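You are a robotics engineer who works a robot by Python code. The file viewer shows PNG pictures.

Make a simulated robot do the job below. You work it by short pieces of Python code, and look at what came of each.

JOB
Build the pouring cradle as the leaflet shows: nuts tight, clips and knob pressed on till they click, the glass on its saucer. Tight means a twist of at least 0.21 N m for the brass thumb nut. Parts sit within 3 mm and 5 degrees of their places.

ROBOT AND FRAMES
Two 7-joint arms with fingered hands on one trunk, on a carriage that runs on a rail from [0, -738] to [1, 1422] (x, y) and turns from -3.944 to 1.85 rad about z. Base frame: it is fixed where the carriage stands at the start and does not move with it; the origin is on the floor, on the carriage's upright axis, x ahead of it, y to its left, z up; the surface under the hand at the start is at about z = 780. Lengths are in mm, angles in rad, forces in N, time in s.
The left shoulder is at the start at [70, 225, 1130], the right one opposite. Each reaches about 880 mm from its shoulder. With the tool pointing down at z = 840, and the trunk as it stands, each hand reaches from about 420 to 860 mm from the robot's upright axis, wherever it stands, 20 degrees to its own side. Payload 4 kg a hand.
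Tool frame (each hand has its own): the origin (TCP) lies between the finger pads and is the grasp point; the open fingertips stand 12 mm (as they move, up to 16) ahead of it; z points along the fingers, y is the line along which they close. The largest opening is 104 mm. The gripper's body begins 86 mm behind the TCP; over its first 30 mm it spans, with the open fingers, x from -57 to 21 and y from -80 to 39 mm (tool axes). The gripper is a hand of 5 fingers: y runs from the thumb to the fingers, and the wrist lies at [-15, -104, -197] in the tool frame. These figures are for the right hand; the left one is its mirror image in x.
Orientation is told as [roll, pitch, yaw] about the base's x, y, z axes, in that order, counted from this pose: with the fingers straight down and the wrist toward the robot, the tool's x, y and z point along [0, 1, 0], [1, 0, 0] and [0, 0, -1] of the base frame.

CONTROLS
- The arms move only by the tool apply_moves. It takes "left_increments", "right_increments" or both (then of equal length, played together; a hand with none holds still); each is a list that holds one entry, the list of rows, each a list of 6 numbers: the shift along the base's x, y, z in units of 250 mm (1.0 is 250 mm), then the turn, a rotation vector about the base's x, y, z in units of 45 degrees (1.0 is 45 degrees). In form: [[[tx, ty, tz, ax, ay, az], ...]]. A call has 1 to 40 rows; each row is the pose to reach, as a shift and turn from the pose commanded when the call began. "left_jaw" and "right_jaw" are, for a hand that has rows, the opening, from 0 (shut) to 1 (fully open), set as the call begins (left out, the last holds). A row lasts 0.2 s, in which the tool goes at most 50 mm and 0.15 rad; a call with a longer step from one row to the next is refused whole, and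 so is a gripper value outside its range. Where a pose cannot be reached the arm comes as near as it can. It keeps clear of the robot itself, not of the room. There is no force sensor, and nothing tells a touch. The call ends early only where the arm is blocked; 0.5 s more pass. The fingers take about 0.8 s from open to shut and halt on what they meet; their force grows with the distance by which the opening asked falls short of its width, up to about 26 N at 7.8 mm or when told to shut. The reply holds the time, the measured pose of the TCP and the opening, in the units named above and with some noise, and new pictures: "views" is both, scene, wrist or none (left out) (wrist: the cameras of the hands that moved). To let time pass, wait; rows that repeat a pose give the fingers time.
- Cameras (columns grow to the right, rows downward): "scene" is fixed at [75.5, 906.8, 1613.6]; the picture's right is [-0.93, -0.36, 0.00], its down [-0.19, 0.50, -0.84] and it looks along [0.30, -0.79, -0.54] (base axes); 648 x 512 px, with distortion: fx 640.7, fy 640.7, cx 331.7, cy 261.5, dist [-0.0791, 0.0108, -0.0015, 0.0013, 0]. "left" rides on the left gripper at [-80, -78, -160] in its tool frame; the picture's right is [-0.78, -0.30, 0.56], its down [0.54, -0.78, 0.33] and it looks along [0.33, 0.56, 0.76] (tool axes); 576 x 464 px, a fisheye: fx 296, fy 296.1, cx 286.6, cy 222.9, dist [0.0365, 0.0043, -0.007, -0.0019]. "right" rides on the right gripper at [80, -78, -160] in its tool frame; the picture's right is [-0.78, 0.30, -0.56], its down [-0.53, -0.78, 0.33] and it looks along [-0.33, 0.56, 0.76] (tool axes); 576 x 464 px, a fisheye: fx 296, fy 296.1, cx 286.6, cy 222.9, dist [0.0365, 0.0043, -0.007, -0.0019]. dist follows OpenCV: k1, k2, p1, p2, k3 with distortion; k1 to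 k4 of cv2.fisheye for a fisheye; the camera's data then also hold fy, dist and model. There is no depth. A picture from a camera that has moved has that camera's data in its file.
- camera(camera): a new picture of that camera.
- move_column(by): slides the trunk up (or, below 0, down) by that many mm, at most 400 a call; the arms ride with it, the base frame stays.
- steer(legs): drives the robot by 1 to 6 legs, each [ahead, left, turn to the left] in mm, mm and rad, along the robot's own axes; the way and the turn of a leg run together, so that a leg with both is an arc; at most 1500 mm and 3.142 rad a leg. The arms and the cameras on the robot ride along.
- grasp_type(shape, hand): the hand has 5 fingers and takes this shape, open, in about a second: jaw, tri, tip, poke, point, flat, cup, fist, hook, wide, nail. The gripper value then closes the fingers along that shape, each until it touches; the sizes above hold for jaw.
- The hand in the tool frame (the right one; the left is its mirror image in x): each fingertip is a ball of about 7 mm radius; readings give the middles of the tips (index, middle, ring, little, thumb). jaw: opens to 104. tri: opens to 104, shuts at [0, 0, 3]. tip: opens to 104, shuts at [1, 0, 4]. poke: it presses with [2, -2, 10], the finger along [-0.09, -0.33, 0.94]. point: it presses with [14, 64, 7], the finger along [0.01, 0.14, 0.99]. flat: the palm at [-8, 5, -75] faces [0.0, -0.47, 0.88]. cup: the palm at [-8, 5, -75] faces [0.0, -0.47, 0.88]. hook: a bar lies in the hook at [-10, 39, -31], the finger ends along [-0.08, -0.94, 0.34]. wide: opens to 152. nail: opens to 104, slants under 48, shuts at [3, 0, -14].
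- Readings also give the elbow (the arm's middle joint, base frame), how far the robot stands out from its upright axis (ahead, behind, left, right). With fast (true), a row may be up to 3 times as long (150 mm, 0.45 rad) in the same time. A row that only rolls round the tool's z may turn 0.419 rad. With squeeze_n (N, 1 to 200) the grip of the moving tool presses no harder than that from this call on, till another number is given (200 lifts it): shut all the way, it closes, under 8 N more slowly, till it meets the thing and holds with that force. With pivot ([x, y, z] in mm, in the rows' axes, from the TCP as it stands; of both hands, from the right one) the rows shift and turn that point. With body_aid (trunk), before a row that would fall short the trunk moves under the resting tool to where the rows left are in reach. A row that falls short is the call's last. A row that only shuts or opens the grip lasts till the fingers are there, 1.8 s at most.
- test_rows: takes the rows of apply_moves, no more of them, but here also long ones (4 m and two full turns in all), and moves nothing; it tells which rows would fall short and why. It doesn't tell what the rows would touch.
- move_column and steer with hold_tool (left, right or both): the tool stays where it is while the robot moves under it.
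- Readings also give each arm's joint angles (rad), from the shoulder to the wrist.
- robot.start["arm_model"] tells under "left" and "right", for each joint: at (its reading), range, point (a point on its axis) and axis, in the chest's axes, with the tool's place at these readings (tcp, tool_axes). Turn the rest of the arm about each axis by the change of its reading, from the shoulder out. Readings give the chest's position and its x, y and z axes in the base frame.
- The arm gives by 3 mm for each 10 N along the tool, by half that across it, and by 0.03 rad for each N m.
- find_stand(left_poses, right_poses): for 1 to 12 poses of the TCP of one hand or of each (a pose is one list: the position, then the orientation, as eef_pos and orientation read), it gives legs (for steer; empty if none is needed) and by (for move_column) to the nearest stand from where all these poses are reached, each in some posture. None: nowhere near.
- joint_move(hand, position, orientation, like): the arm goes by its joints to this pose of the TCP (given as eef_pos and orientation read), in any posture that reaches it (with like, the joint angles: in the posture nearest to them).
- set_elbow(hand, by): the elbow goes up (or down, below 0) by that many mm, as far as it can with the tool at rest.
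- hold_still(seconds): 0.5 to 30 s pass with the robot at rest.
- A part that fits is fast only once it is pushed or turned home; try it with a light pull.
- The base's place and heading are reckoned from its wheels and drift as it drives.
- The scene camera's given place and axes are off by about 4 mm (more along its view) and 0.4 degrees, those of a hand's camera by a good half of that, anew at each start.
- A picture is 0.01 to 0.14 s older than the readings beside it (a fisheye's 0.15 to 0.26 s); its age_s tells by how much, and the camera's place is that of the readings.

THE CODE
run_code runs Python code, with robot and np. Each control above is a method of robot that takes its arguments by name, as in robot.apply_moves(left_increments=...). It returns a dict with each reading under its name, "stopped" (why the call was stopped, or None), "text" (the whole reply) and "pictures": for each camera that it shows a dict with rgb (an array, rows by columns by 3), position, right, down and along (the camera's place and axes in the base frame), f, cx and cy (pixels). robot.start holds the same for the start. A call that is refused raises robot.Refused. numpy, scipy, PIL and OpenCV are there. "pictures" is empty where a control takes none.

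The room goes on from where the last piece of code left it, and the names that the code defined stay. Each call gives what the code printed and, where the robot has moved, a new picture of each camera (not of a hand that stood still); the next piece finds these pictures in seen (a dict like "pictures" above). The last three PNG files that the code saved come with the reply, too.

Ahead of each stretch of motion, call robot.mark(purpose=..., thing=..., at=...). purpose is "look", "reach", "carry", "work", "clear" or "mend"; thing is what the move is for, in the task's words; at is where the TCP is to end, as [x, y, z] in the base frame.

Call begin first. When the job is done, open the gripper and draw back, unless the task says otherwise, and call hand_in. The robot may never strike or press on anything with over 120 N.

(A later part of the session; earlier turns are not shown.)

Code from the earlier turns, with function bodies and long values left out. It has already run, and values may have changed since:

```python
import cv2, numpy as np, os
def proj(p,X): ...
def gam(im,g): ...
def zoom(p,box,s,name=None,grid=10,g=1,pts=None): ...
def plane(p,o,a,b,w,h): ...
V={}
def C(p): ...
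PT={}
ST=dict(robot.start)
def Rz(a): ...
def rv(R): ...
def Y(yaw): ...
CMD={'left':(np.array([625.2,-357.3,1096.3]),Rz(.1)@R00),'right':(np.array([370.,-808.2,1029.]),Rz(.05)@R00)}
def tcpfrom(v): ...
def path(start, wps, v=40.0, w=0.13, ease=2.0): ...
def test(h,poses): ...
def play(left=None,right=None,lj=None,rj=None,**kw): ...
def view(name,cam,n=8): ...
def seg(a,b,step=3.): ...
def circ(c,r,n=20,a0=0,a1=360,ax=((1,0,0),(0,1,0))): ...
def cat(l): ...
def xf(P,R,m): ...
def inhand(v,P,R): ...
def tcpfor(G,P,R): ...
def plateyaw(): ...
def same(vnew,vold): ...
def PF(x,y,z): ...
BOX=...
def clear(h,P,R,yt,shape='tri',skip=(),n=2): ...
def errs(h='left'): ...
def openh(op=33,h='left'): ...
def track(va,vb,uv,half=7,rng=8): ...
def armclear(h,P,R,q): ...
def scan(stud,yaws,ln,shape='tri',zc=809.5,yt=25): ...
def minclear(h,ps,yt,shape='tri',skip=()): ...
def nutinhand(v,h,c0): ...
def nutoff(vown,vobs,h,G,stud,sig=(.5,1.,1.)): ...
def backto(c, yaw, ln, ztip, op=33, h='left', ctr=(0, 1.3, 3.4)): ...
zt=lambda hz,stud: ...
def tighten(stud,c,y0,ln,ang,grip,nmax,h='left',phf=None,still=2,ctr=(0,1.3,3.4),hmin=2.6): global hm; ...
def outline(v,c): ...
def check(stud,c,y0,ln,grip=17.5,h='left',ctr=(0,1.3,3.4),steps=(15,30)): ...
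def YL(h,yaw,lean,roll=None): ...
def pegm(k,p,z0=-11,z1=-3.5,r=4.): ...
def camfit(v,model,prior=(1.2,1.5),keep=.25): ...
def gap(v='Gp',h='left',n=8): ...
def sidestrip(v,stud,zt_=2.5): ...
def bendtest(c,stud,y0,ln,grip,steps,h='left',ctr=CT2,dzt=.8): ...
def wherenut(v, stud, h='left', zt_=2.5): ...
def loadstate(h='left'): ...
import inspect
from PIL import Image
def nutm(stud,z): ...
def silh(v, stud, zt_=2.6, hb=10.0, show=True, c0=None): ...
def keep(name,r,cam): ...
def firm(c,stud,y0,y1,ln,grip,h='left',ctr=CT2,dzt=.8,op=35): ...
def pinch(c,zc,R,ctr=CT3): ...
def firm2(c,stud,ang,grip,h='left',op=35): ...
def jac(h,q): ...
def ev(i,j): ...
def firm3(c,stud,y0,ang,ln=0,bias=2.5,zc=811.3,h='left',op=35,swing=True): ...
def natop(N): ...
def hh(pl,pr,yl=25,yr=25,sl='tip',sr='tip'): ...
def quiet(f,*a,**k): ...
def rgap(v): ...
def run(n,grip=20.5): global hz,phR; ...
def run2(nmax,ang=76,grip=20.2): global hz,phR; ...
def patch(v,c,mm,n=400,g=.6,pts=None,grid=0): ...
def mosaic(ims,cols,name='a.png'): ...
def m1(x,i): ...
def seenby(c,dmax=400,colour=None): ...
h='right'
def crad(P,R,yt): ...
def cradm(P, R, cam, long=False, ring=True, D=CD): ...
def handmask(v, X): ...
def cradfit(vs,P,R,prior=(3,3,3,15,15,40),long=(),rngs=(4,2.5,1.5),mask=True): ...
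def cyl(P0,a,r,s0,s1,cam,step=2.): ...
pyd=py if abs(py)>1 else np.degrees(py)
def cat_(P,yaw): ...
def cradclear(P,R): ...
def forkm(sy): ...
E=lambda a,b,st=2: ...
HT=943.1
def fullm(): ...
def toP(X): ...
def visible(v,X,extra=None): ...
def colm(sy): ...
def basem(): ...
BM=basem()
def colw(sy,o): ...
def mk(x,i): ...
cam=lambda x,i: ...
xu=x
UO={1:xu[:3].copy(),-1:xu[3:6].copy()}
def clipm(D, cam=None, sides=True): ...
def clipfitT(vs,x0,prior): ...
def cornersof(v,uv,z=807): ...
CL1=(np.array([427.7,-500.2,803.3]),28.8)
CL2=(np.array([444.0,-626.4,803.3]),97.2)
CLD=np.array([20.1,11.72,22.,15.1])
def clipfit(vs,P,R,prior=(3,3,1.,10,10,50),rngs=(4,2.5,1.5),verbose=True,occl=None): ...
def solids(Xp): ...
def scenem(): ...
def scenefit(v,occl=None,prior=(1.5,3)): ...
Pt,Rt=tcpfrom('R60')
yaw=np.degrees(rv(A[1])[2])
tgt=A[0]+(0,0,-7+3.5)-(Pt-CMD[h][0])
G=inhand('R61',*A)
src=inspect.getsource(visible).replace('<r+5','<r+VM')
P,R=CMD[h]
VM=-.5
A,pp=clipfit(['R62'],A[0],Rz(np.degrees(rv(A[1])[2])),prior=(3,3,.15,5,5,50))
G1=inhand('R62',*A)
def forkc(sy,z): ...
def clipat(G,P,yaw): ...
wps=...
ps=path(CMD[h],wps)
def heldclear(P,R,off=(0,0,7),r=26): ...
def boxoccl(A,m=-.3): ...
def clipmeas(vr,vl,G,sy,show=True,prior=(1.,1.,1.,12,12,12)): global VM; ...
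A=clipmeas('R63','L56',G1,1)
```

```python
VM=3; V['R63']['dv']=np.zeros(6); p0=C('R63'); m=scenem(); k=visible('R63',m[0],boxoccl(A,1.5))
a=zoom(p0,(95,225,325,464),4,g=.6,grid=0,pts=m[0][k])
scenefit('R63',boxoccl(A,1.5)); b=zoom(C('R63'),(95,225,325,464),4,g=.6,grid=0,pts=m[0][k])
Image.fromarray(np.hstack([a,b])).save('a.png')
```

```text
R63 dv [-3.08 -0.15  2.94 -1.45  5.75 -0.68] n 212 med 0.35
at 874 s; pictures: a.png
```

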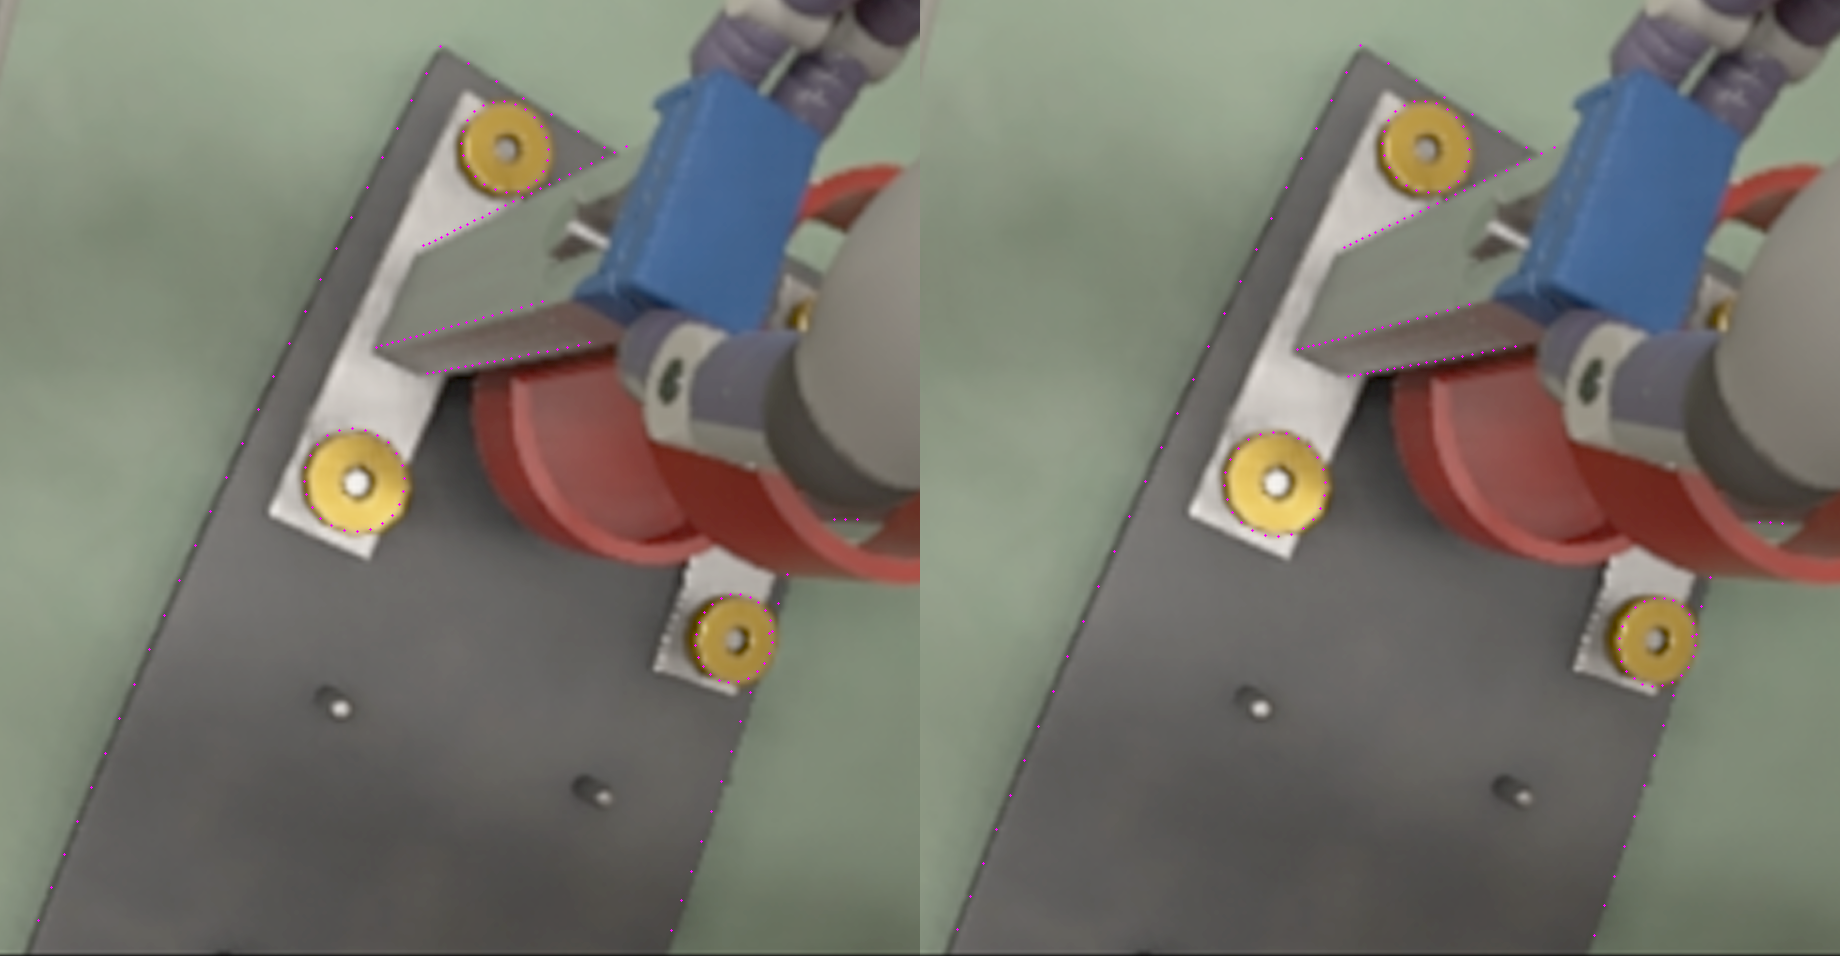

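```python
def basem():
    l=[circ(PT[k]-(0,0,.5),4.2,12) for k in ('tNL','tNR','tFL','tFR')]
    for sy in (1,-1):
        o=UO[sy]; l+=[E((-67.5+o[0],sy*62+o[1]-13,800.8),(-67.5+o[0],sy*62+o[1]+13,800.8),3.03)]
    cs=[PT['cFL'],PT['cFR'],PT['cNR'],PT['cFL']+PT['cNR']-PT['cFR']]
    l+=[seg(cs[i],cs[(i+1)%4],15.03) for i in range(4)]
    return cat(l)
P,R=CMD[h]; d=Rz(pyd)@np.array([-.15,-.6,0])
ps=path(CMD[h],[(P+d+(0,0,-4),R,4.),(P+d+(0,0,-14),R,3.)],ease=1.5); play(right=ps+[ps[-1]]); print(errs(h),ST['right_fingertips'])
view('R64',h,16); view('L57','left',20); same('L57','L56')
def inhandshift(va,vb,G):
    # the clip's shift in the hand between two pictures of the hand's own camera
    out=[]
    for v in (va,vb):
        Pt,Rt=tcpfrom(v); A_,_=clipfit([v],Pt+Rt@G[0],Rt@G[1],prior=(1,1,1,15,15,15),rngs=(3,2,1.2),verbose=False); out.append(inhand(v,*A_))
    print('shift in hand',out[1][0]-out[0][0],np.degrees(rv(out[1][1]@out[0][1].T))); return out[1]
VM=0; inhandshift('R63','R64',G1)
A,pp=clipfit(['L57'],A[0]+d+(0,0,-14),A[1],prior=(.5,.5,3,8,8,8),rngs=(3,2,1.2)); print(toP(A[0])-toP(forkc(1,0)))
mosaic([patch(v,forkc(1,945),42,800,g=.6) for v in ('R64','L57')],2)
```

```text
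(array([-0.48,  1.05, -1.05]), np.float64(0.25481124840000313), np.float64(1.0547041893012608)) [[9.0, 25.4, 3.9], [-7.9, 24.6, 4.2], [-24.0, -4.2, -65.1], [-37.4, -4.7, -70.8], [0.4, -26.5, 3.6]]
shift in hand [ 0.09 -0.07 -0.14] [ 0.04 -0.91  0.06]
fit [  0.85   0.2   -0.19 -62.05  -0.16  -1.54] sd [0.49 0.58 0.39 8.66 5.42 7.18] n 56 med 0.15 out 1
[  0.95   0.81 954.84]
at 875 s; pictures: scene, right, a.png
```

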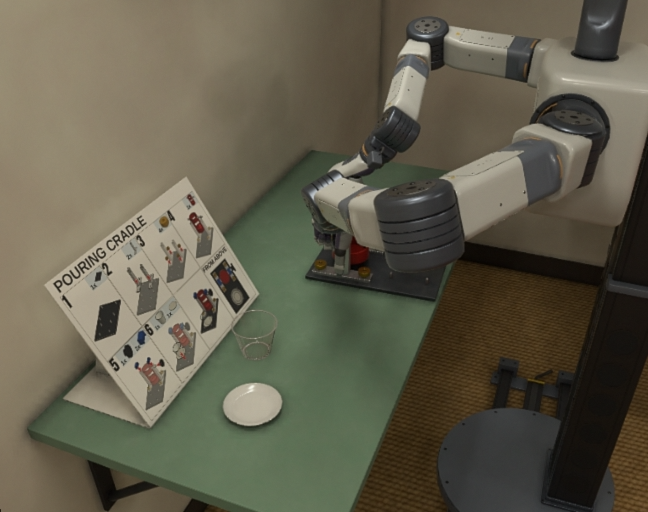

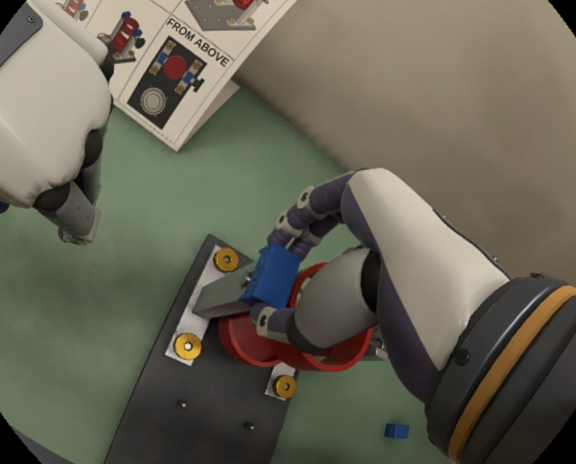

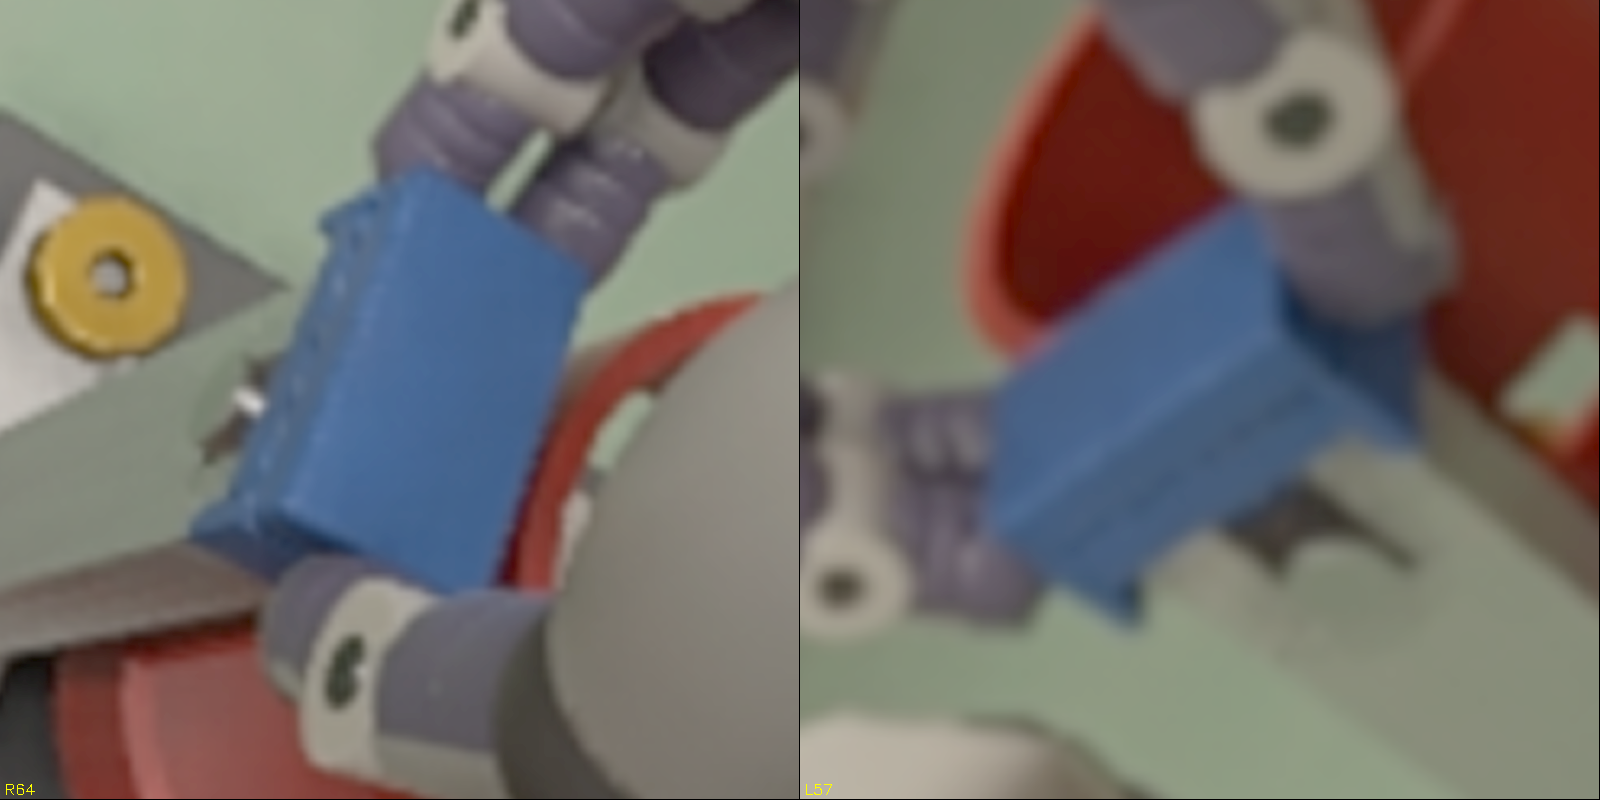

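```python
robot.mark(purpose='work',thing='clip',at=(CMD[h][0]-(0,0,8)).round(0).tolist())
def vert(va,vb,X):
    # how far the point X went down between two pictures of a camera that stood still
    p=C(va); u=proj(p,X); d=track(va,vb,u,half=6,rng=10); e=proj(p,X-(0,0,1))-u; return round(float(d@e/(e@e)),2),round(float(np.cross(e,d)/np.linalg.norm(e)),2)
Xc=A[0]+A[1]@np.array([-18,11.7,-2.]); Xc2=A[0]+A[1]@np.array([19,11.7,-20.])
for i,dz in enumerate((4,3)):
    P,R=CMD[h]; ps=path(CMD[h],[(P-(0,0,dz),R)],v=3,ease=1); play(right=ps+[ps[-1]])
    view('Rp%d'%i,h,10); view('Lp%d'%i,'left',14); same('Lp%d'%i,'L56')
    print('cmd z %.1f'%CMD[h][0][2],errs(h)[0],'down',vert('L57','Lp%d'%i,Xc),vert('L57','Lp%d'%i,Xc2),ST['right_fingertips'][0],ST['right_fingertips'][4]); inhandshift('R63','Rp%d'%i,G1)
mosaic([patch(v,forkc(1,945),42,500,g=.6) for v in ('R64','Rp0','Rp1','L57','Lp0','Lp1')],3)
```

```text
cmd z 947.6 [0.31 0.49 0.15] down (1.82, 0.14) (2.13, 0.29) [9.0, 25.4, 3.9] [0.4, -26.5, 3.6]
shift in hand [-0.03  0.09 -0.37] [ 0.34 -0.22  0.11]
cmd z 944.6 [-0.08  0.02  2.76] down (2.38, -0.48) (2.61, -0.08) [9.0, 25.4, 3.9] [0.4, -26.5, 3.6]
shift in hand [-0.01 -0.02 -1.06] [ 0.41 -0.5  -0.22]
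at 877 s; pictures: scene, right, a.png
```

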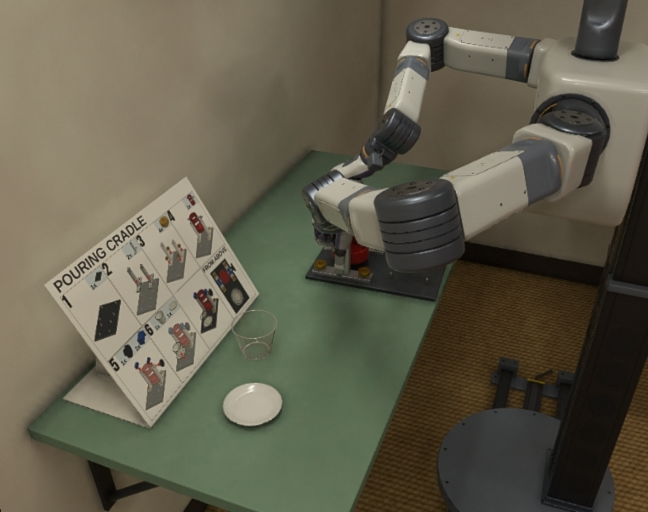

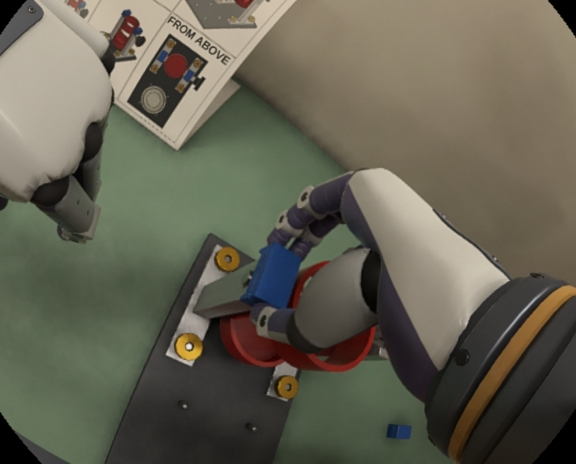

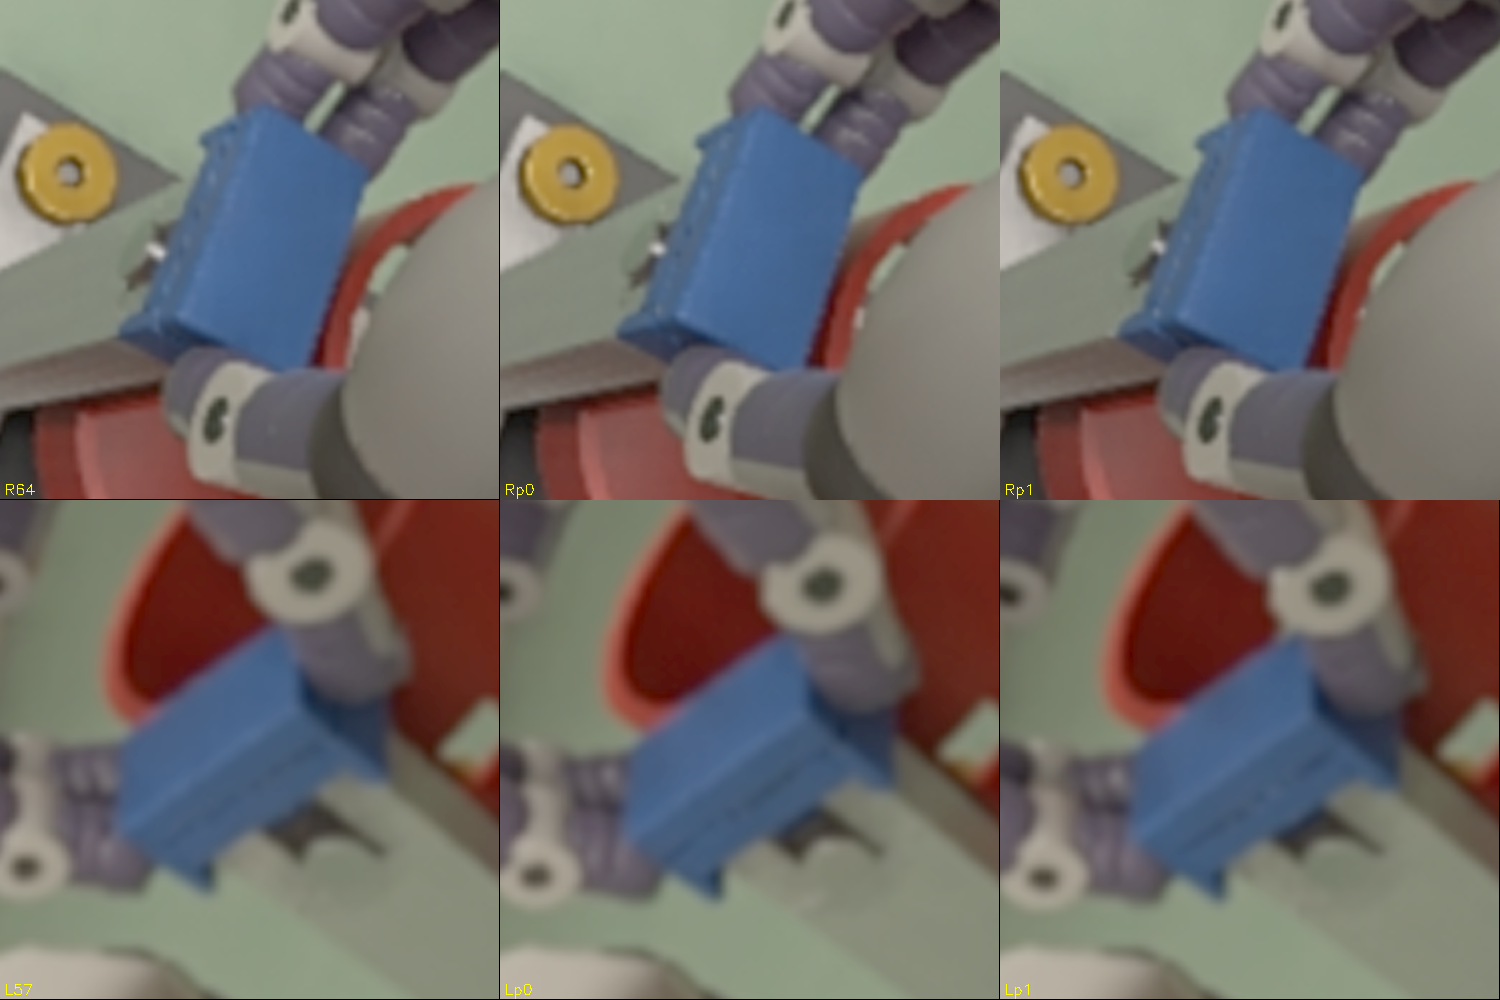

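```python
for i,dz in ((2,3),):
    P,R=CMD[h]; ps=path(CMD[h],[(P-(0,0,dz),R)],v=3,ease=1); play(right=ps+[ps[-1]])
    view('Rp%d'%i,h,10); view('Lp%d'%i,'left',14); same('Lp%d'%i,'L56')
    print('cmd z %.1f'%CMD[h][0][2],errs(h)[0],'down',vert('L57','Lp%d'%i,Xc),vert('L57','Lp%d'%i,Xc2),ST['right_fingertips'][0],ST['right_fingertips'][4]); inhandshift('R63','Rp%d'%i,G1)
mosaic([patch(v,forkc(1,945),42,500,g=.6) for v in ('Rp1','Rp2','Lp1','Lp2')],2)
```

```text
cmd z 941.6 [0.01 1.15 4.21] down (2.73, 0.54) (2.97, 0.69) [9.0, 25.4, 3.9] [0.4, -26.5, 3.6]
shift in hand [-0.31 -0.11 -2.05] [ 0.72 -0.45 -0.03]
at 878 s; pictures: scene, a.png
```

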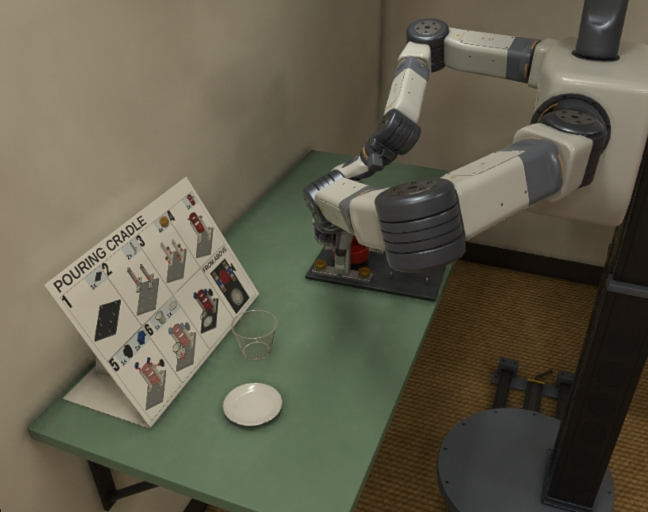

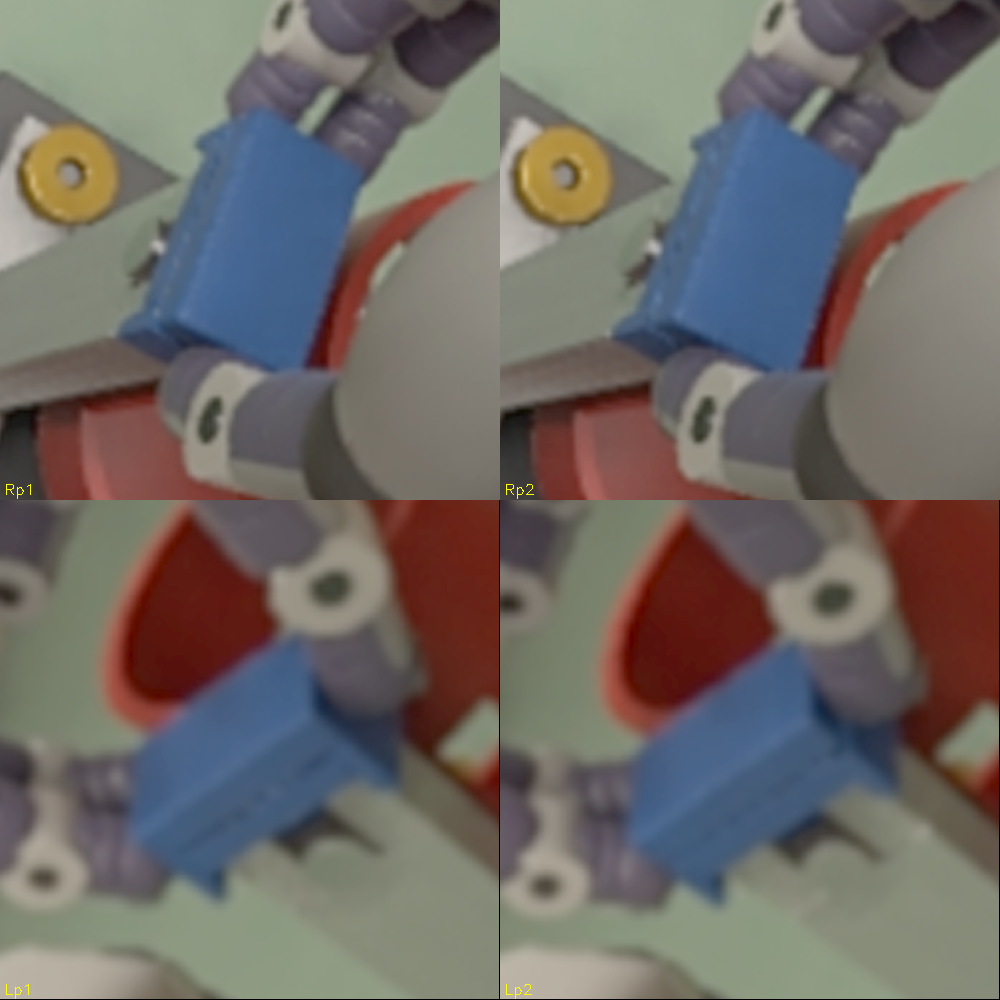

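```python
for i,dz in ((3,3.5),):
    P,R=CMD[h]; ps=path(CMD[h],[(P-(0,0,dz),R)],v=3,ease=1); play(right=ps+[ps[-1]])
    view('Rp%d'%i,h,10); view('Lp%d'%i,'left',14); same('Lp%d'%i,'L56')
    print('cmd z %.1f'%CMD[h][0][2],errs(h)[0],'down',vert('L57','Lp%d'%i,Xc),vert('L57','Lp%d'%i,Xc2),ST['right_fingertips'][0],ST['right_fingertips'][4]); inhandshift('R63','Rp%d'%i,G1)
def face(v,sy,side,s=14,g=.6):
    # the side of a fork, unwarped: plate x to the right, z up
    o=forkc(sy,0); y=side*7.9; ex=Rz(pyd)[:,0]; ey=Rz(pyd)[:,1]
    im=np.ascontiguousarray(gam(plane(C(v),o+ey*y-ex*28+(0,0,962),ex*56,np.array([0,0,-52.]),56*s,52*s),g))
    for z in range(915,962,5): cv2.line(im,(0,int((962-z)*s)),(12,int((962-z)*s)),(255,255,0)); cv2.putText(im,str(z),(14,int((962-z)*s)+4),0,.4,(255,255,0))
    return im
mosaic([face('L55',1,1,10),face('Lp3',1,1,10),face('Rp3',1,1,10)],3)
```

```text
cmd z 938.1 [0.73 0.66 5.04] down (2.6, 0.48) (2.89, 0.81) [8.3, 25.1, 4.1] [0.4, -26.5, 3.6]
shift in hand [ 1.9  -0.06 -3.8 ] [ 0.34 -0.55 -0.13]
at 879 s; pictures: scene, a.png
```

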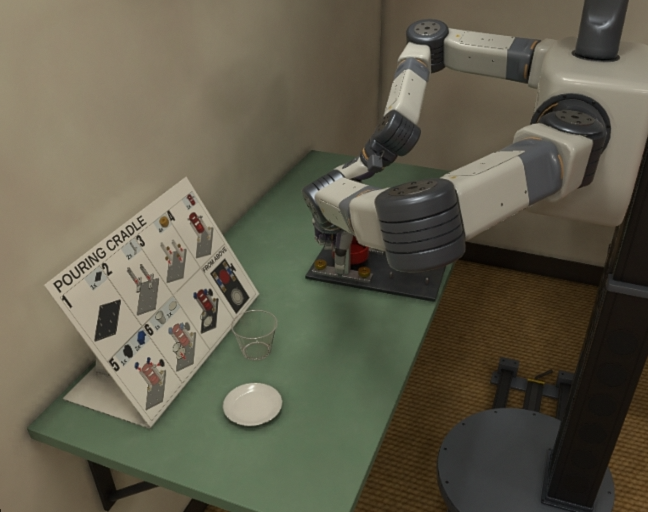

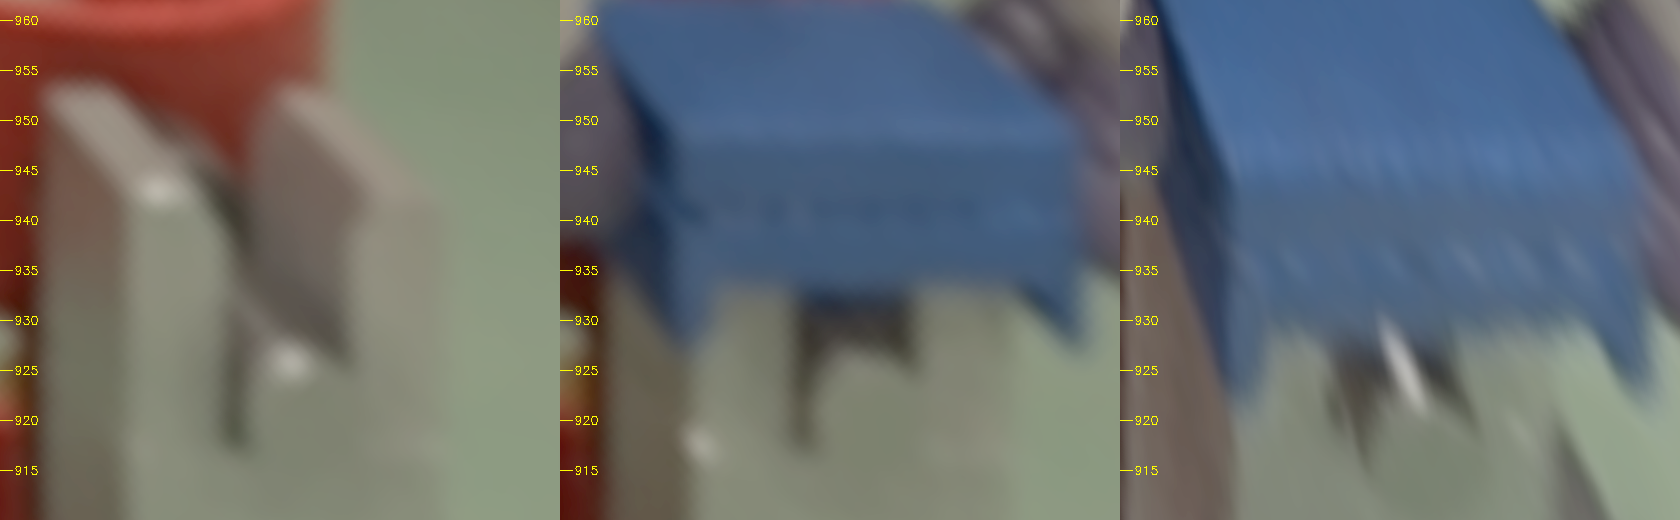

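```python
P,R=CMD[h]; ps=path(CMD[h],[(P+(0,0,8.5),R)],v=3,ease=1); play(right=ps+[ps[-1]]); i=4
view('Rp%d'%i,h,10); view('Lp%d'%i,'left',14); same('Lp%d'%i,'L56')
print('cmd z %.1f'%CMD[h][0][2],errs(h)[0],'down',vert('L57','Lp%d'%i,Xc),vert('L57','Lp%d'%i,Xc2),ST['right_fingertips'][0],ST['right_fingertips'][4]); inhandshift('R63','Rp%d'%i,G1)
mosaic([face('Lp3',1,1,10),face('Lp4',1,1,10),patch('Rp4',forkc(1,945),42,560,g=.6)[:520]],3)
```

```text
cmd z 946.6 [-0.28  0.34 -4.05] down (2.7, -0.58) (2.88, -0.4) [8.3, 25.1, 4.1] [0.3, -27.4, 2.9]
shift in hand [-0.15 -0.19 -3.66] [ 0.24 -0.36 -0.01]
at 880 s; pictures: scene, a.png
```

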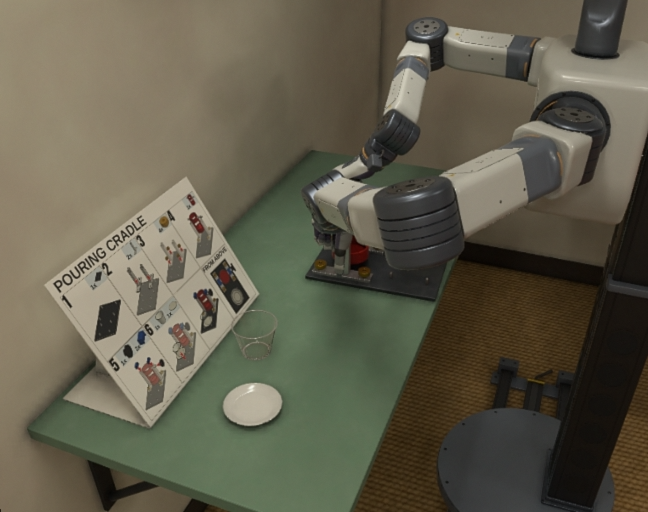

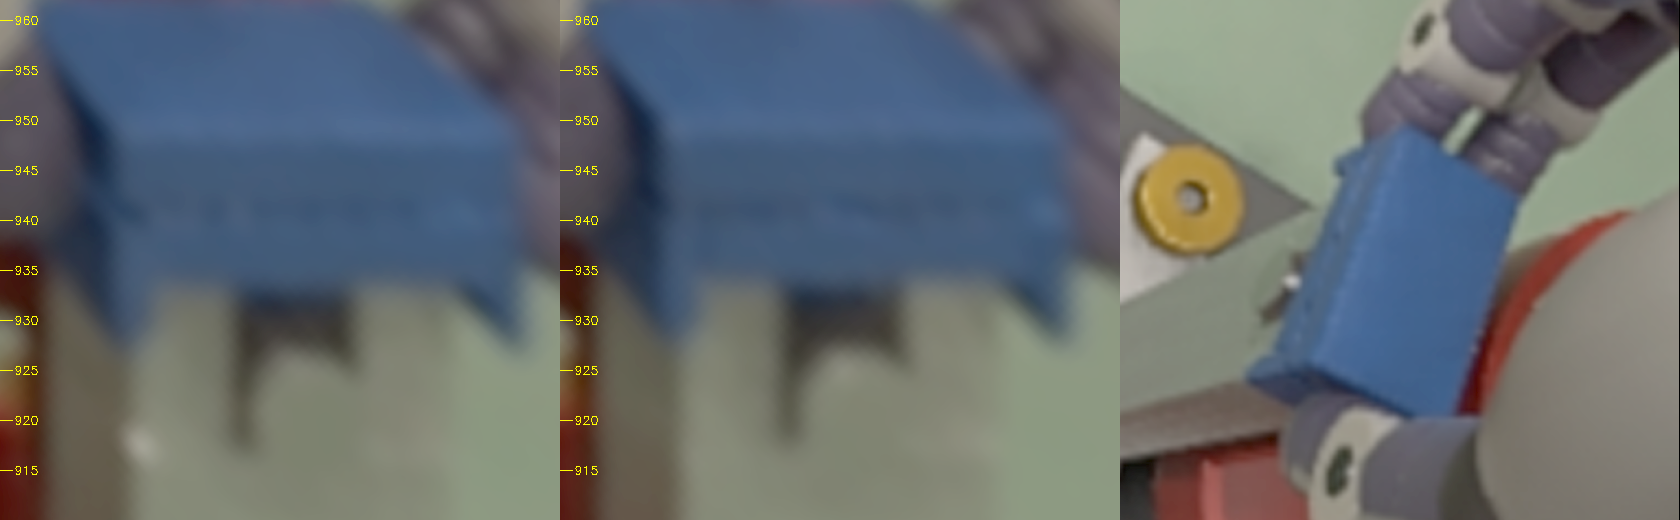

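```python
BOX['clipL']=((-.9,62.6,940),(20,12,11))
robot.mark(purpose='clear',thing='clip',at=(CMD[h][0]+(0,0,45)).round(0).tolist())
openh(54,h)
P,R=CMD[h]
wps=[(P+(0,0,44),R,20.),(PF(-5,-60,1000),Y(18),42.),(np.array([475,-500,960.]),Y(50),42.),(np.array([448,-610,870.]),Y(88),40.),(CL2[0]+(0,0,18),Y(CL2[1]),25.)]
ps=path(CMD[h],wps); print([clear(h,*p,34,n=1,skip=('clipL',)) for p in ps],test(h,ps))
robot.mark(purpose='reach',thing='clip',at=(CL2[0]+(0,0,-4)).round(0).tolist())
play(right=ps+[ps[-1]]); print(ST['t'],ST['right_elbow'],ST['right_joint angles'],errs(h))
view('R65',h,16); view('L58','left',20); same('L58','L56'); VM=2
Pt,Rt=tcpfrom('R65'); print('tcp-cmd',Pt-CMD[h][0],1e3*rv(Rt@CMD[h][1].T))
A,pp=clipfit(['R65'],CL2[0],Rz(CL2[1]),prior=(3,3,.15,5,5,50)); print(A[0],np.degrees(rv(A[1])))
mosaic([patch('R65',A[0],45,600,g=.6,pts=pp[0]),patch('L58',PF(0,0,915),110,600,g=.65)],2)
```

```text
['3.5:ring/mid', '13.9:ring/mid', '28.7:ring/mid', '38.0:ring/mid', '41.6:ring/mid', '42.6:ring/idx', '39.3:colR/idx', '36.8:colR/idx', '35.3:axle/idx', '48.0:axle/idx', '66.9:axle/idx', '83.3:axle/idx', '99.4:axle/mid', '110.8:table/idx', '93.5:table/idx', '74.5:table/idx', '52.7:table/idx', '36.0:table/idx', '29.7:table/idx'] every row is in reach
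885.6 [220.6, -817.7, 1195.7] [1.374, 1.159, -1.972, 1.529, 2.295, -0.951, -1.754] (array([-0.27, -0.59, -2.89]), np.float64(0.539466971517033), np.float64(-0.8210060384619193))
tcp-cmd [-0.39 -0.32 -2.46] [ 1.78 -1.34  0.2 ]
fit [ -0.46   0.84  -0.06 -15.37 -18.24  -6.09] sd [ 0.11  0.14  0.18  9.34 10.27  6.38] n 68 med 0.20 out 3
[ 443.54 -625.56  803.24] [-1.54 -0.03 96.85]
at 886 s; pictures: scene, right, a.png
```

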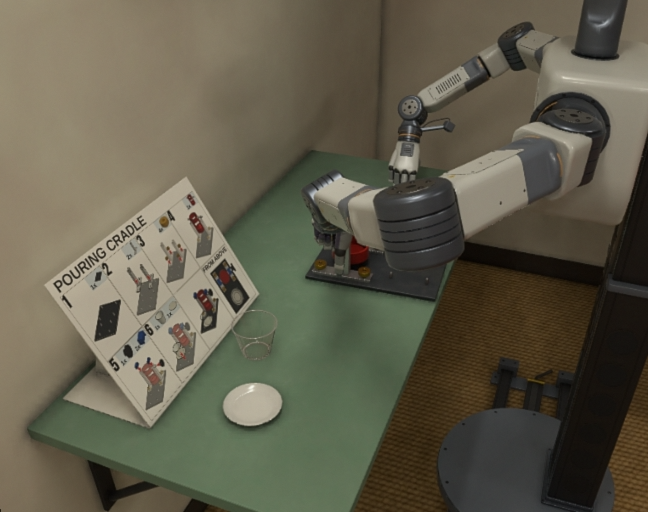

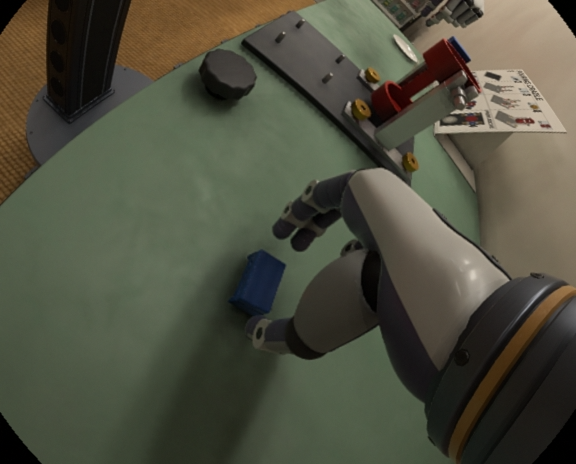

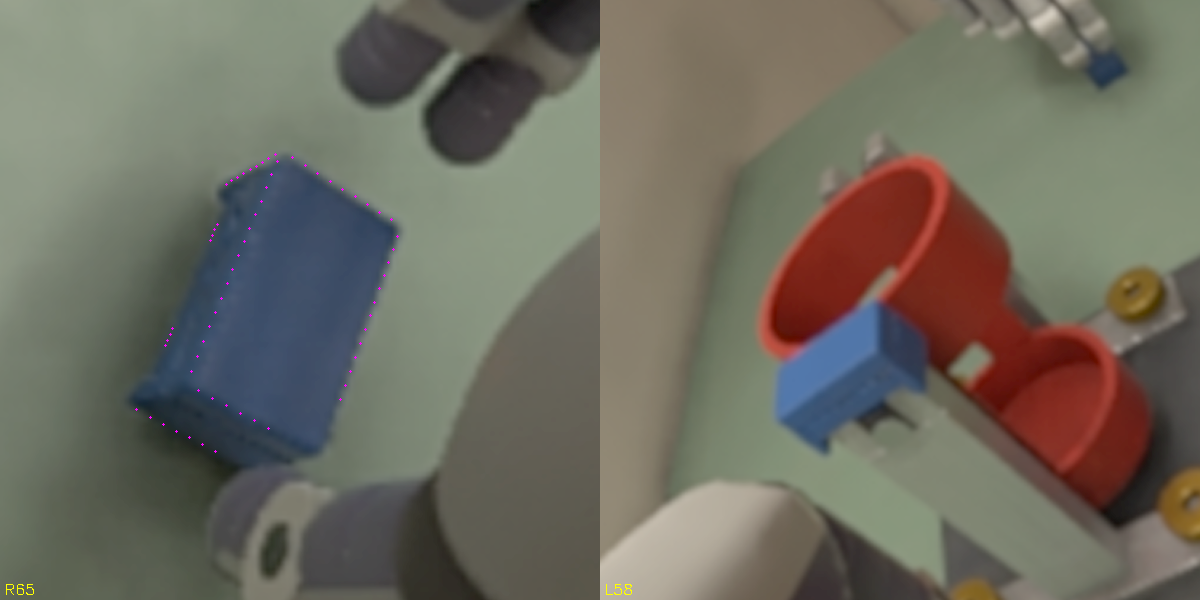

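```python
tgt=np.array([444.2,-625.3,800.6]); ps=path(CMD[h],[(tgt,Y(97.0))],v=10); play(right=ps+[ps[-1]])
view('R66',h,16); VM=0
Pt,Rt=tcpfrom('R66'); G61=inhand('R61',*clipfit(['R61'],*[a for a in (tcpfrom('R61')[0]+tcpfrom('R61')[1]@G[0],Rz(28.8))],prior=(1,1,2,5,5,20),verbose=False)[0])
A,pp=clipfit(['R66'],np.array([443.6,-625.6,803.3]),Rz(97.),prior=(2,2,2,5,5,30)); G66=inhand('R66',*A); print('in hand',G66[0],'first clip',G61[0],np.degrees(rv(A[1])))
print([track('R61','R66',u,rng=5).round(2) for u in ((273,242),(240,298),(299,257))])
Image.fromarray(np.hstack([zoom(C(v),(225,215,325,345),6,g=.6) for v in ('R61','R66')])).save('a.png')
```

```text
fit [  1.05   0.56  -0.1  -29.44  -7.39  -9.48] sd [ 0.21  0.22  0.45  6.47 10.04  5.27] n 72 med 0.15 out 4
in hand [ 0.8  -0.55 -2.88] first clip [ 0.67  0.54 -4.03] [-1.62  1.11 96.45]
[array([ 1.5 , -4.56]), array([-1.75,  2.44]), array([ 4.12, -3.31])]
at 887 s; pictures: scene, right, a.png
```

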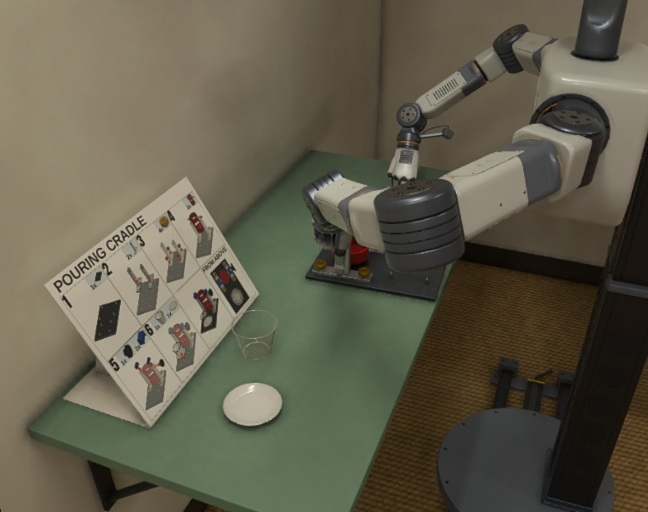

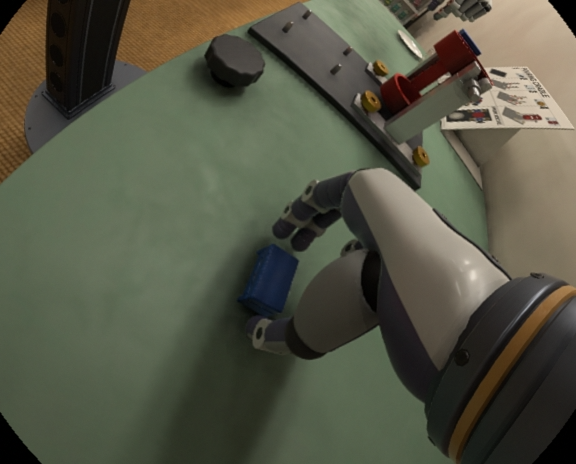

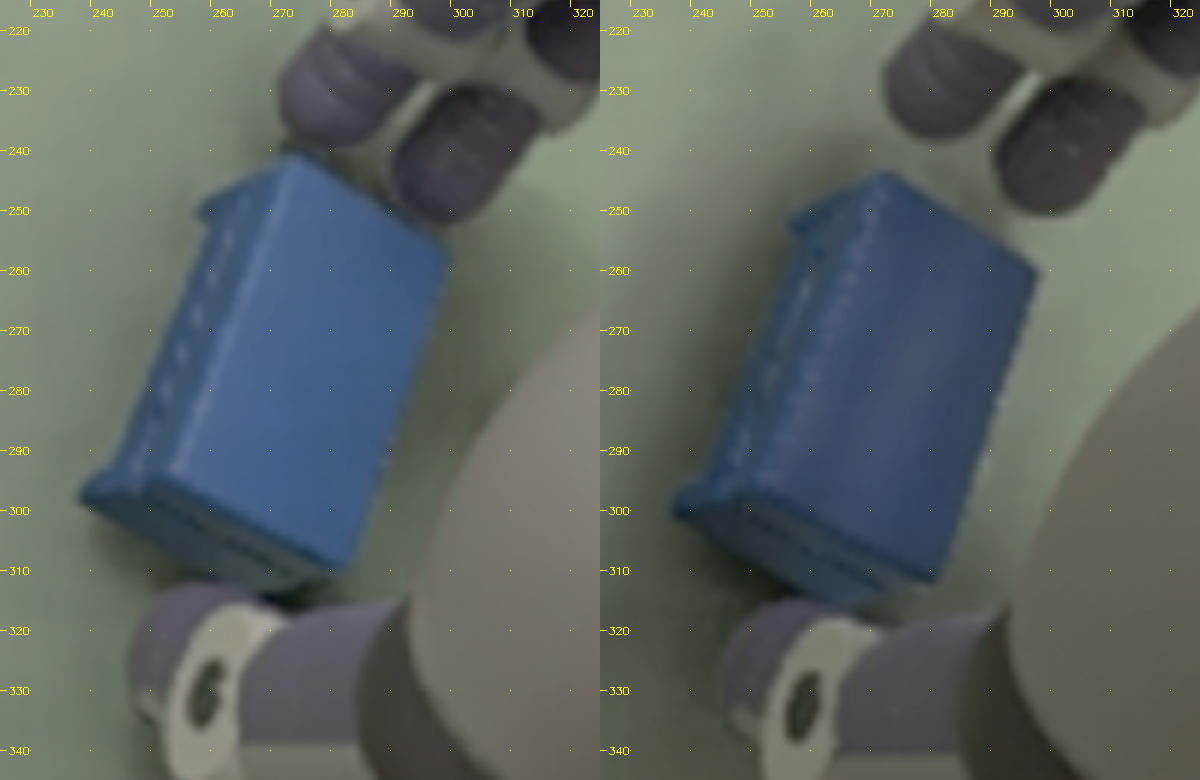

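```python
P,R=CMD[h]; play(right=[(P+R@np.array([.5,-.6,.9]),R)]*3,rj=.318); print(ST['right_width'],ST['right_fingertips'],errs(h))
view('R67',h,16); VM=-.5
A,pp=clipfit(['R67'],A[0],Rz(96.6),prior=(2,2,.5,3,3,30)); G2=inhand('R67',*A); print('in hand',G2[0],G1[0],np.degrees(rv(G2[1]@G1[1].T)))
Image.fromarray(np.hstack([zoom(C(v),(225,215,325,345),6,g=.6) for v in ('R62','R67')])).save('b.png')
G2=(G2[0],G1[1]) if np.linalg.norm(rv(G2[1]@G1[1].T))<.04 else G2
wps=[clipat(G2,A[0]+(0,0,25),96)+(14,),clipat(G2,(465,-560,910),60)+(42,),clipat(G2,(492,-450,992),22)+(42,),clipat(G2,forkc(-1,992)+(0,-8,0),pyd)+(30,),clipat(G2,forkc(-1,970),pyd)+(10,)]
ps=path(CMD[h],wps); print([heldclear(*p) for p in ps],minclear(h,ps[2:],26),test(h,ps))
robot.mark(purpose='carry',thing='clip',at=clipat(G2,forkc(-1,951),pyd)[0].round(0).tolist())
play(right=ps+[ps[-1]]); print(ST['t'],ST['right_elbow'],ST['right_joint angles'],errs(h),ST['right_width'])
view('R68',h,16); view('L59','left',20); same('L59','L56'); inhandshift('R63','R68',G2)
Pt,Rt=tcpfrom('R68'); A=(Pt+Rt@G2[0],Rt@G2[1]); print(toP(A[0])-toP(forkc(-1,0)),np.degrees(rv(A[1]@Rz(-pyd))))
m=scenem(); VM=2
mosaic([patch(v,forkc(-1,945),50,800,g=.6,pts=np.vstack([xf(*A,clipm(CLD,A[1].T@(C(v)['position']-A[0])))[0],m[0][visible(v,m[0],boxoccl(A,1))]])) for v in ('R68','L59')],2)
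```

```text
37.7 [[9.1, 24.7, 3.6], [-9.8, 24.7, 3.5], [-25.0, -6.4, -57.4], [-35.4, -7.3, -63.5], [0.3, -26.5, 2.3]] (array([ 1.28, -0.7 , -0.96]), np.float64(4.030625229614813), np.float64(2.403138628261949))
fit [-0.68 -1.11  0.08 -0.97  0.55 -2.69] sd [0.21 0.25 0.42 3.31 3.09 8.62] n 54 med 0.23 out 8
in hand [ 1.21  0.26 -4.12] [ 0.43 -0.04 -4.37] [-0.18  0.2   0.87]
[233, 228, 217, 200, 182, 164, 147, 128, 106, 85, 65, 50, 36, 24, 17, 7, -1, -8, -10] 14.4:ring/idx every row is in reach
892.2 [362.7, -688.1, 1253.9] [1.662, 0.597, -1.902, 2.119, 0.81, -1.286, 1.66] (array([ 0.98, -0.5 , -1.3 ]), np.float64(4.253973483488999), np.float64(1.8384312942919088)) 35.7
shift in hand [ 1.37 -0.2  -0.5 ] [ 0.35 -1.69  0.79]
[  1.04   0.02 968.87] [-0.08 -0.    0.2 ]
at 892 s; pictures: scene, right, b.png, a.png
```

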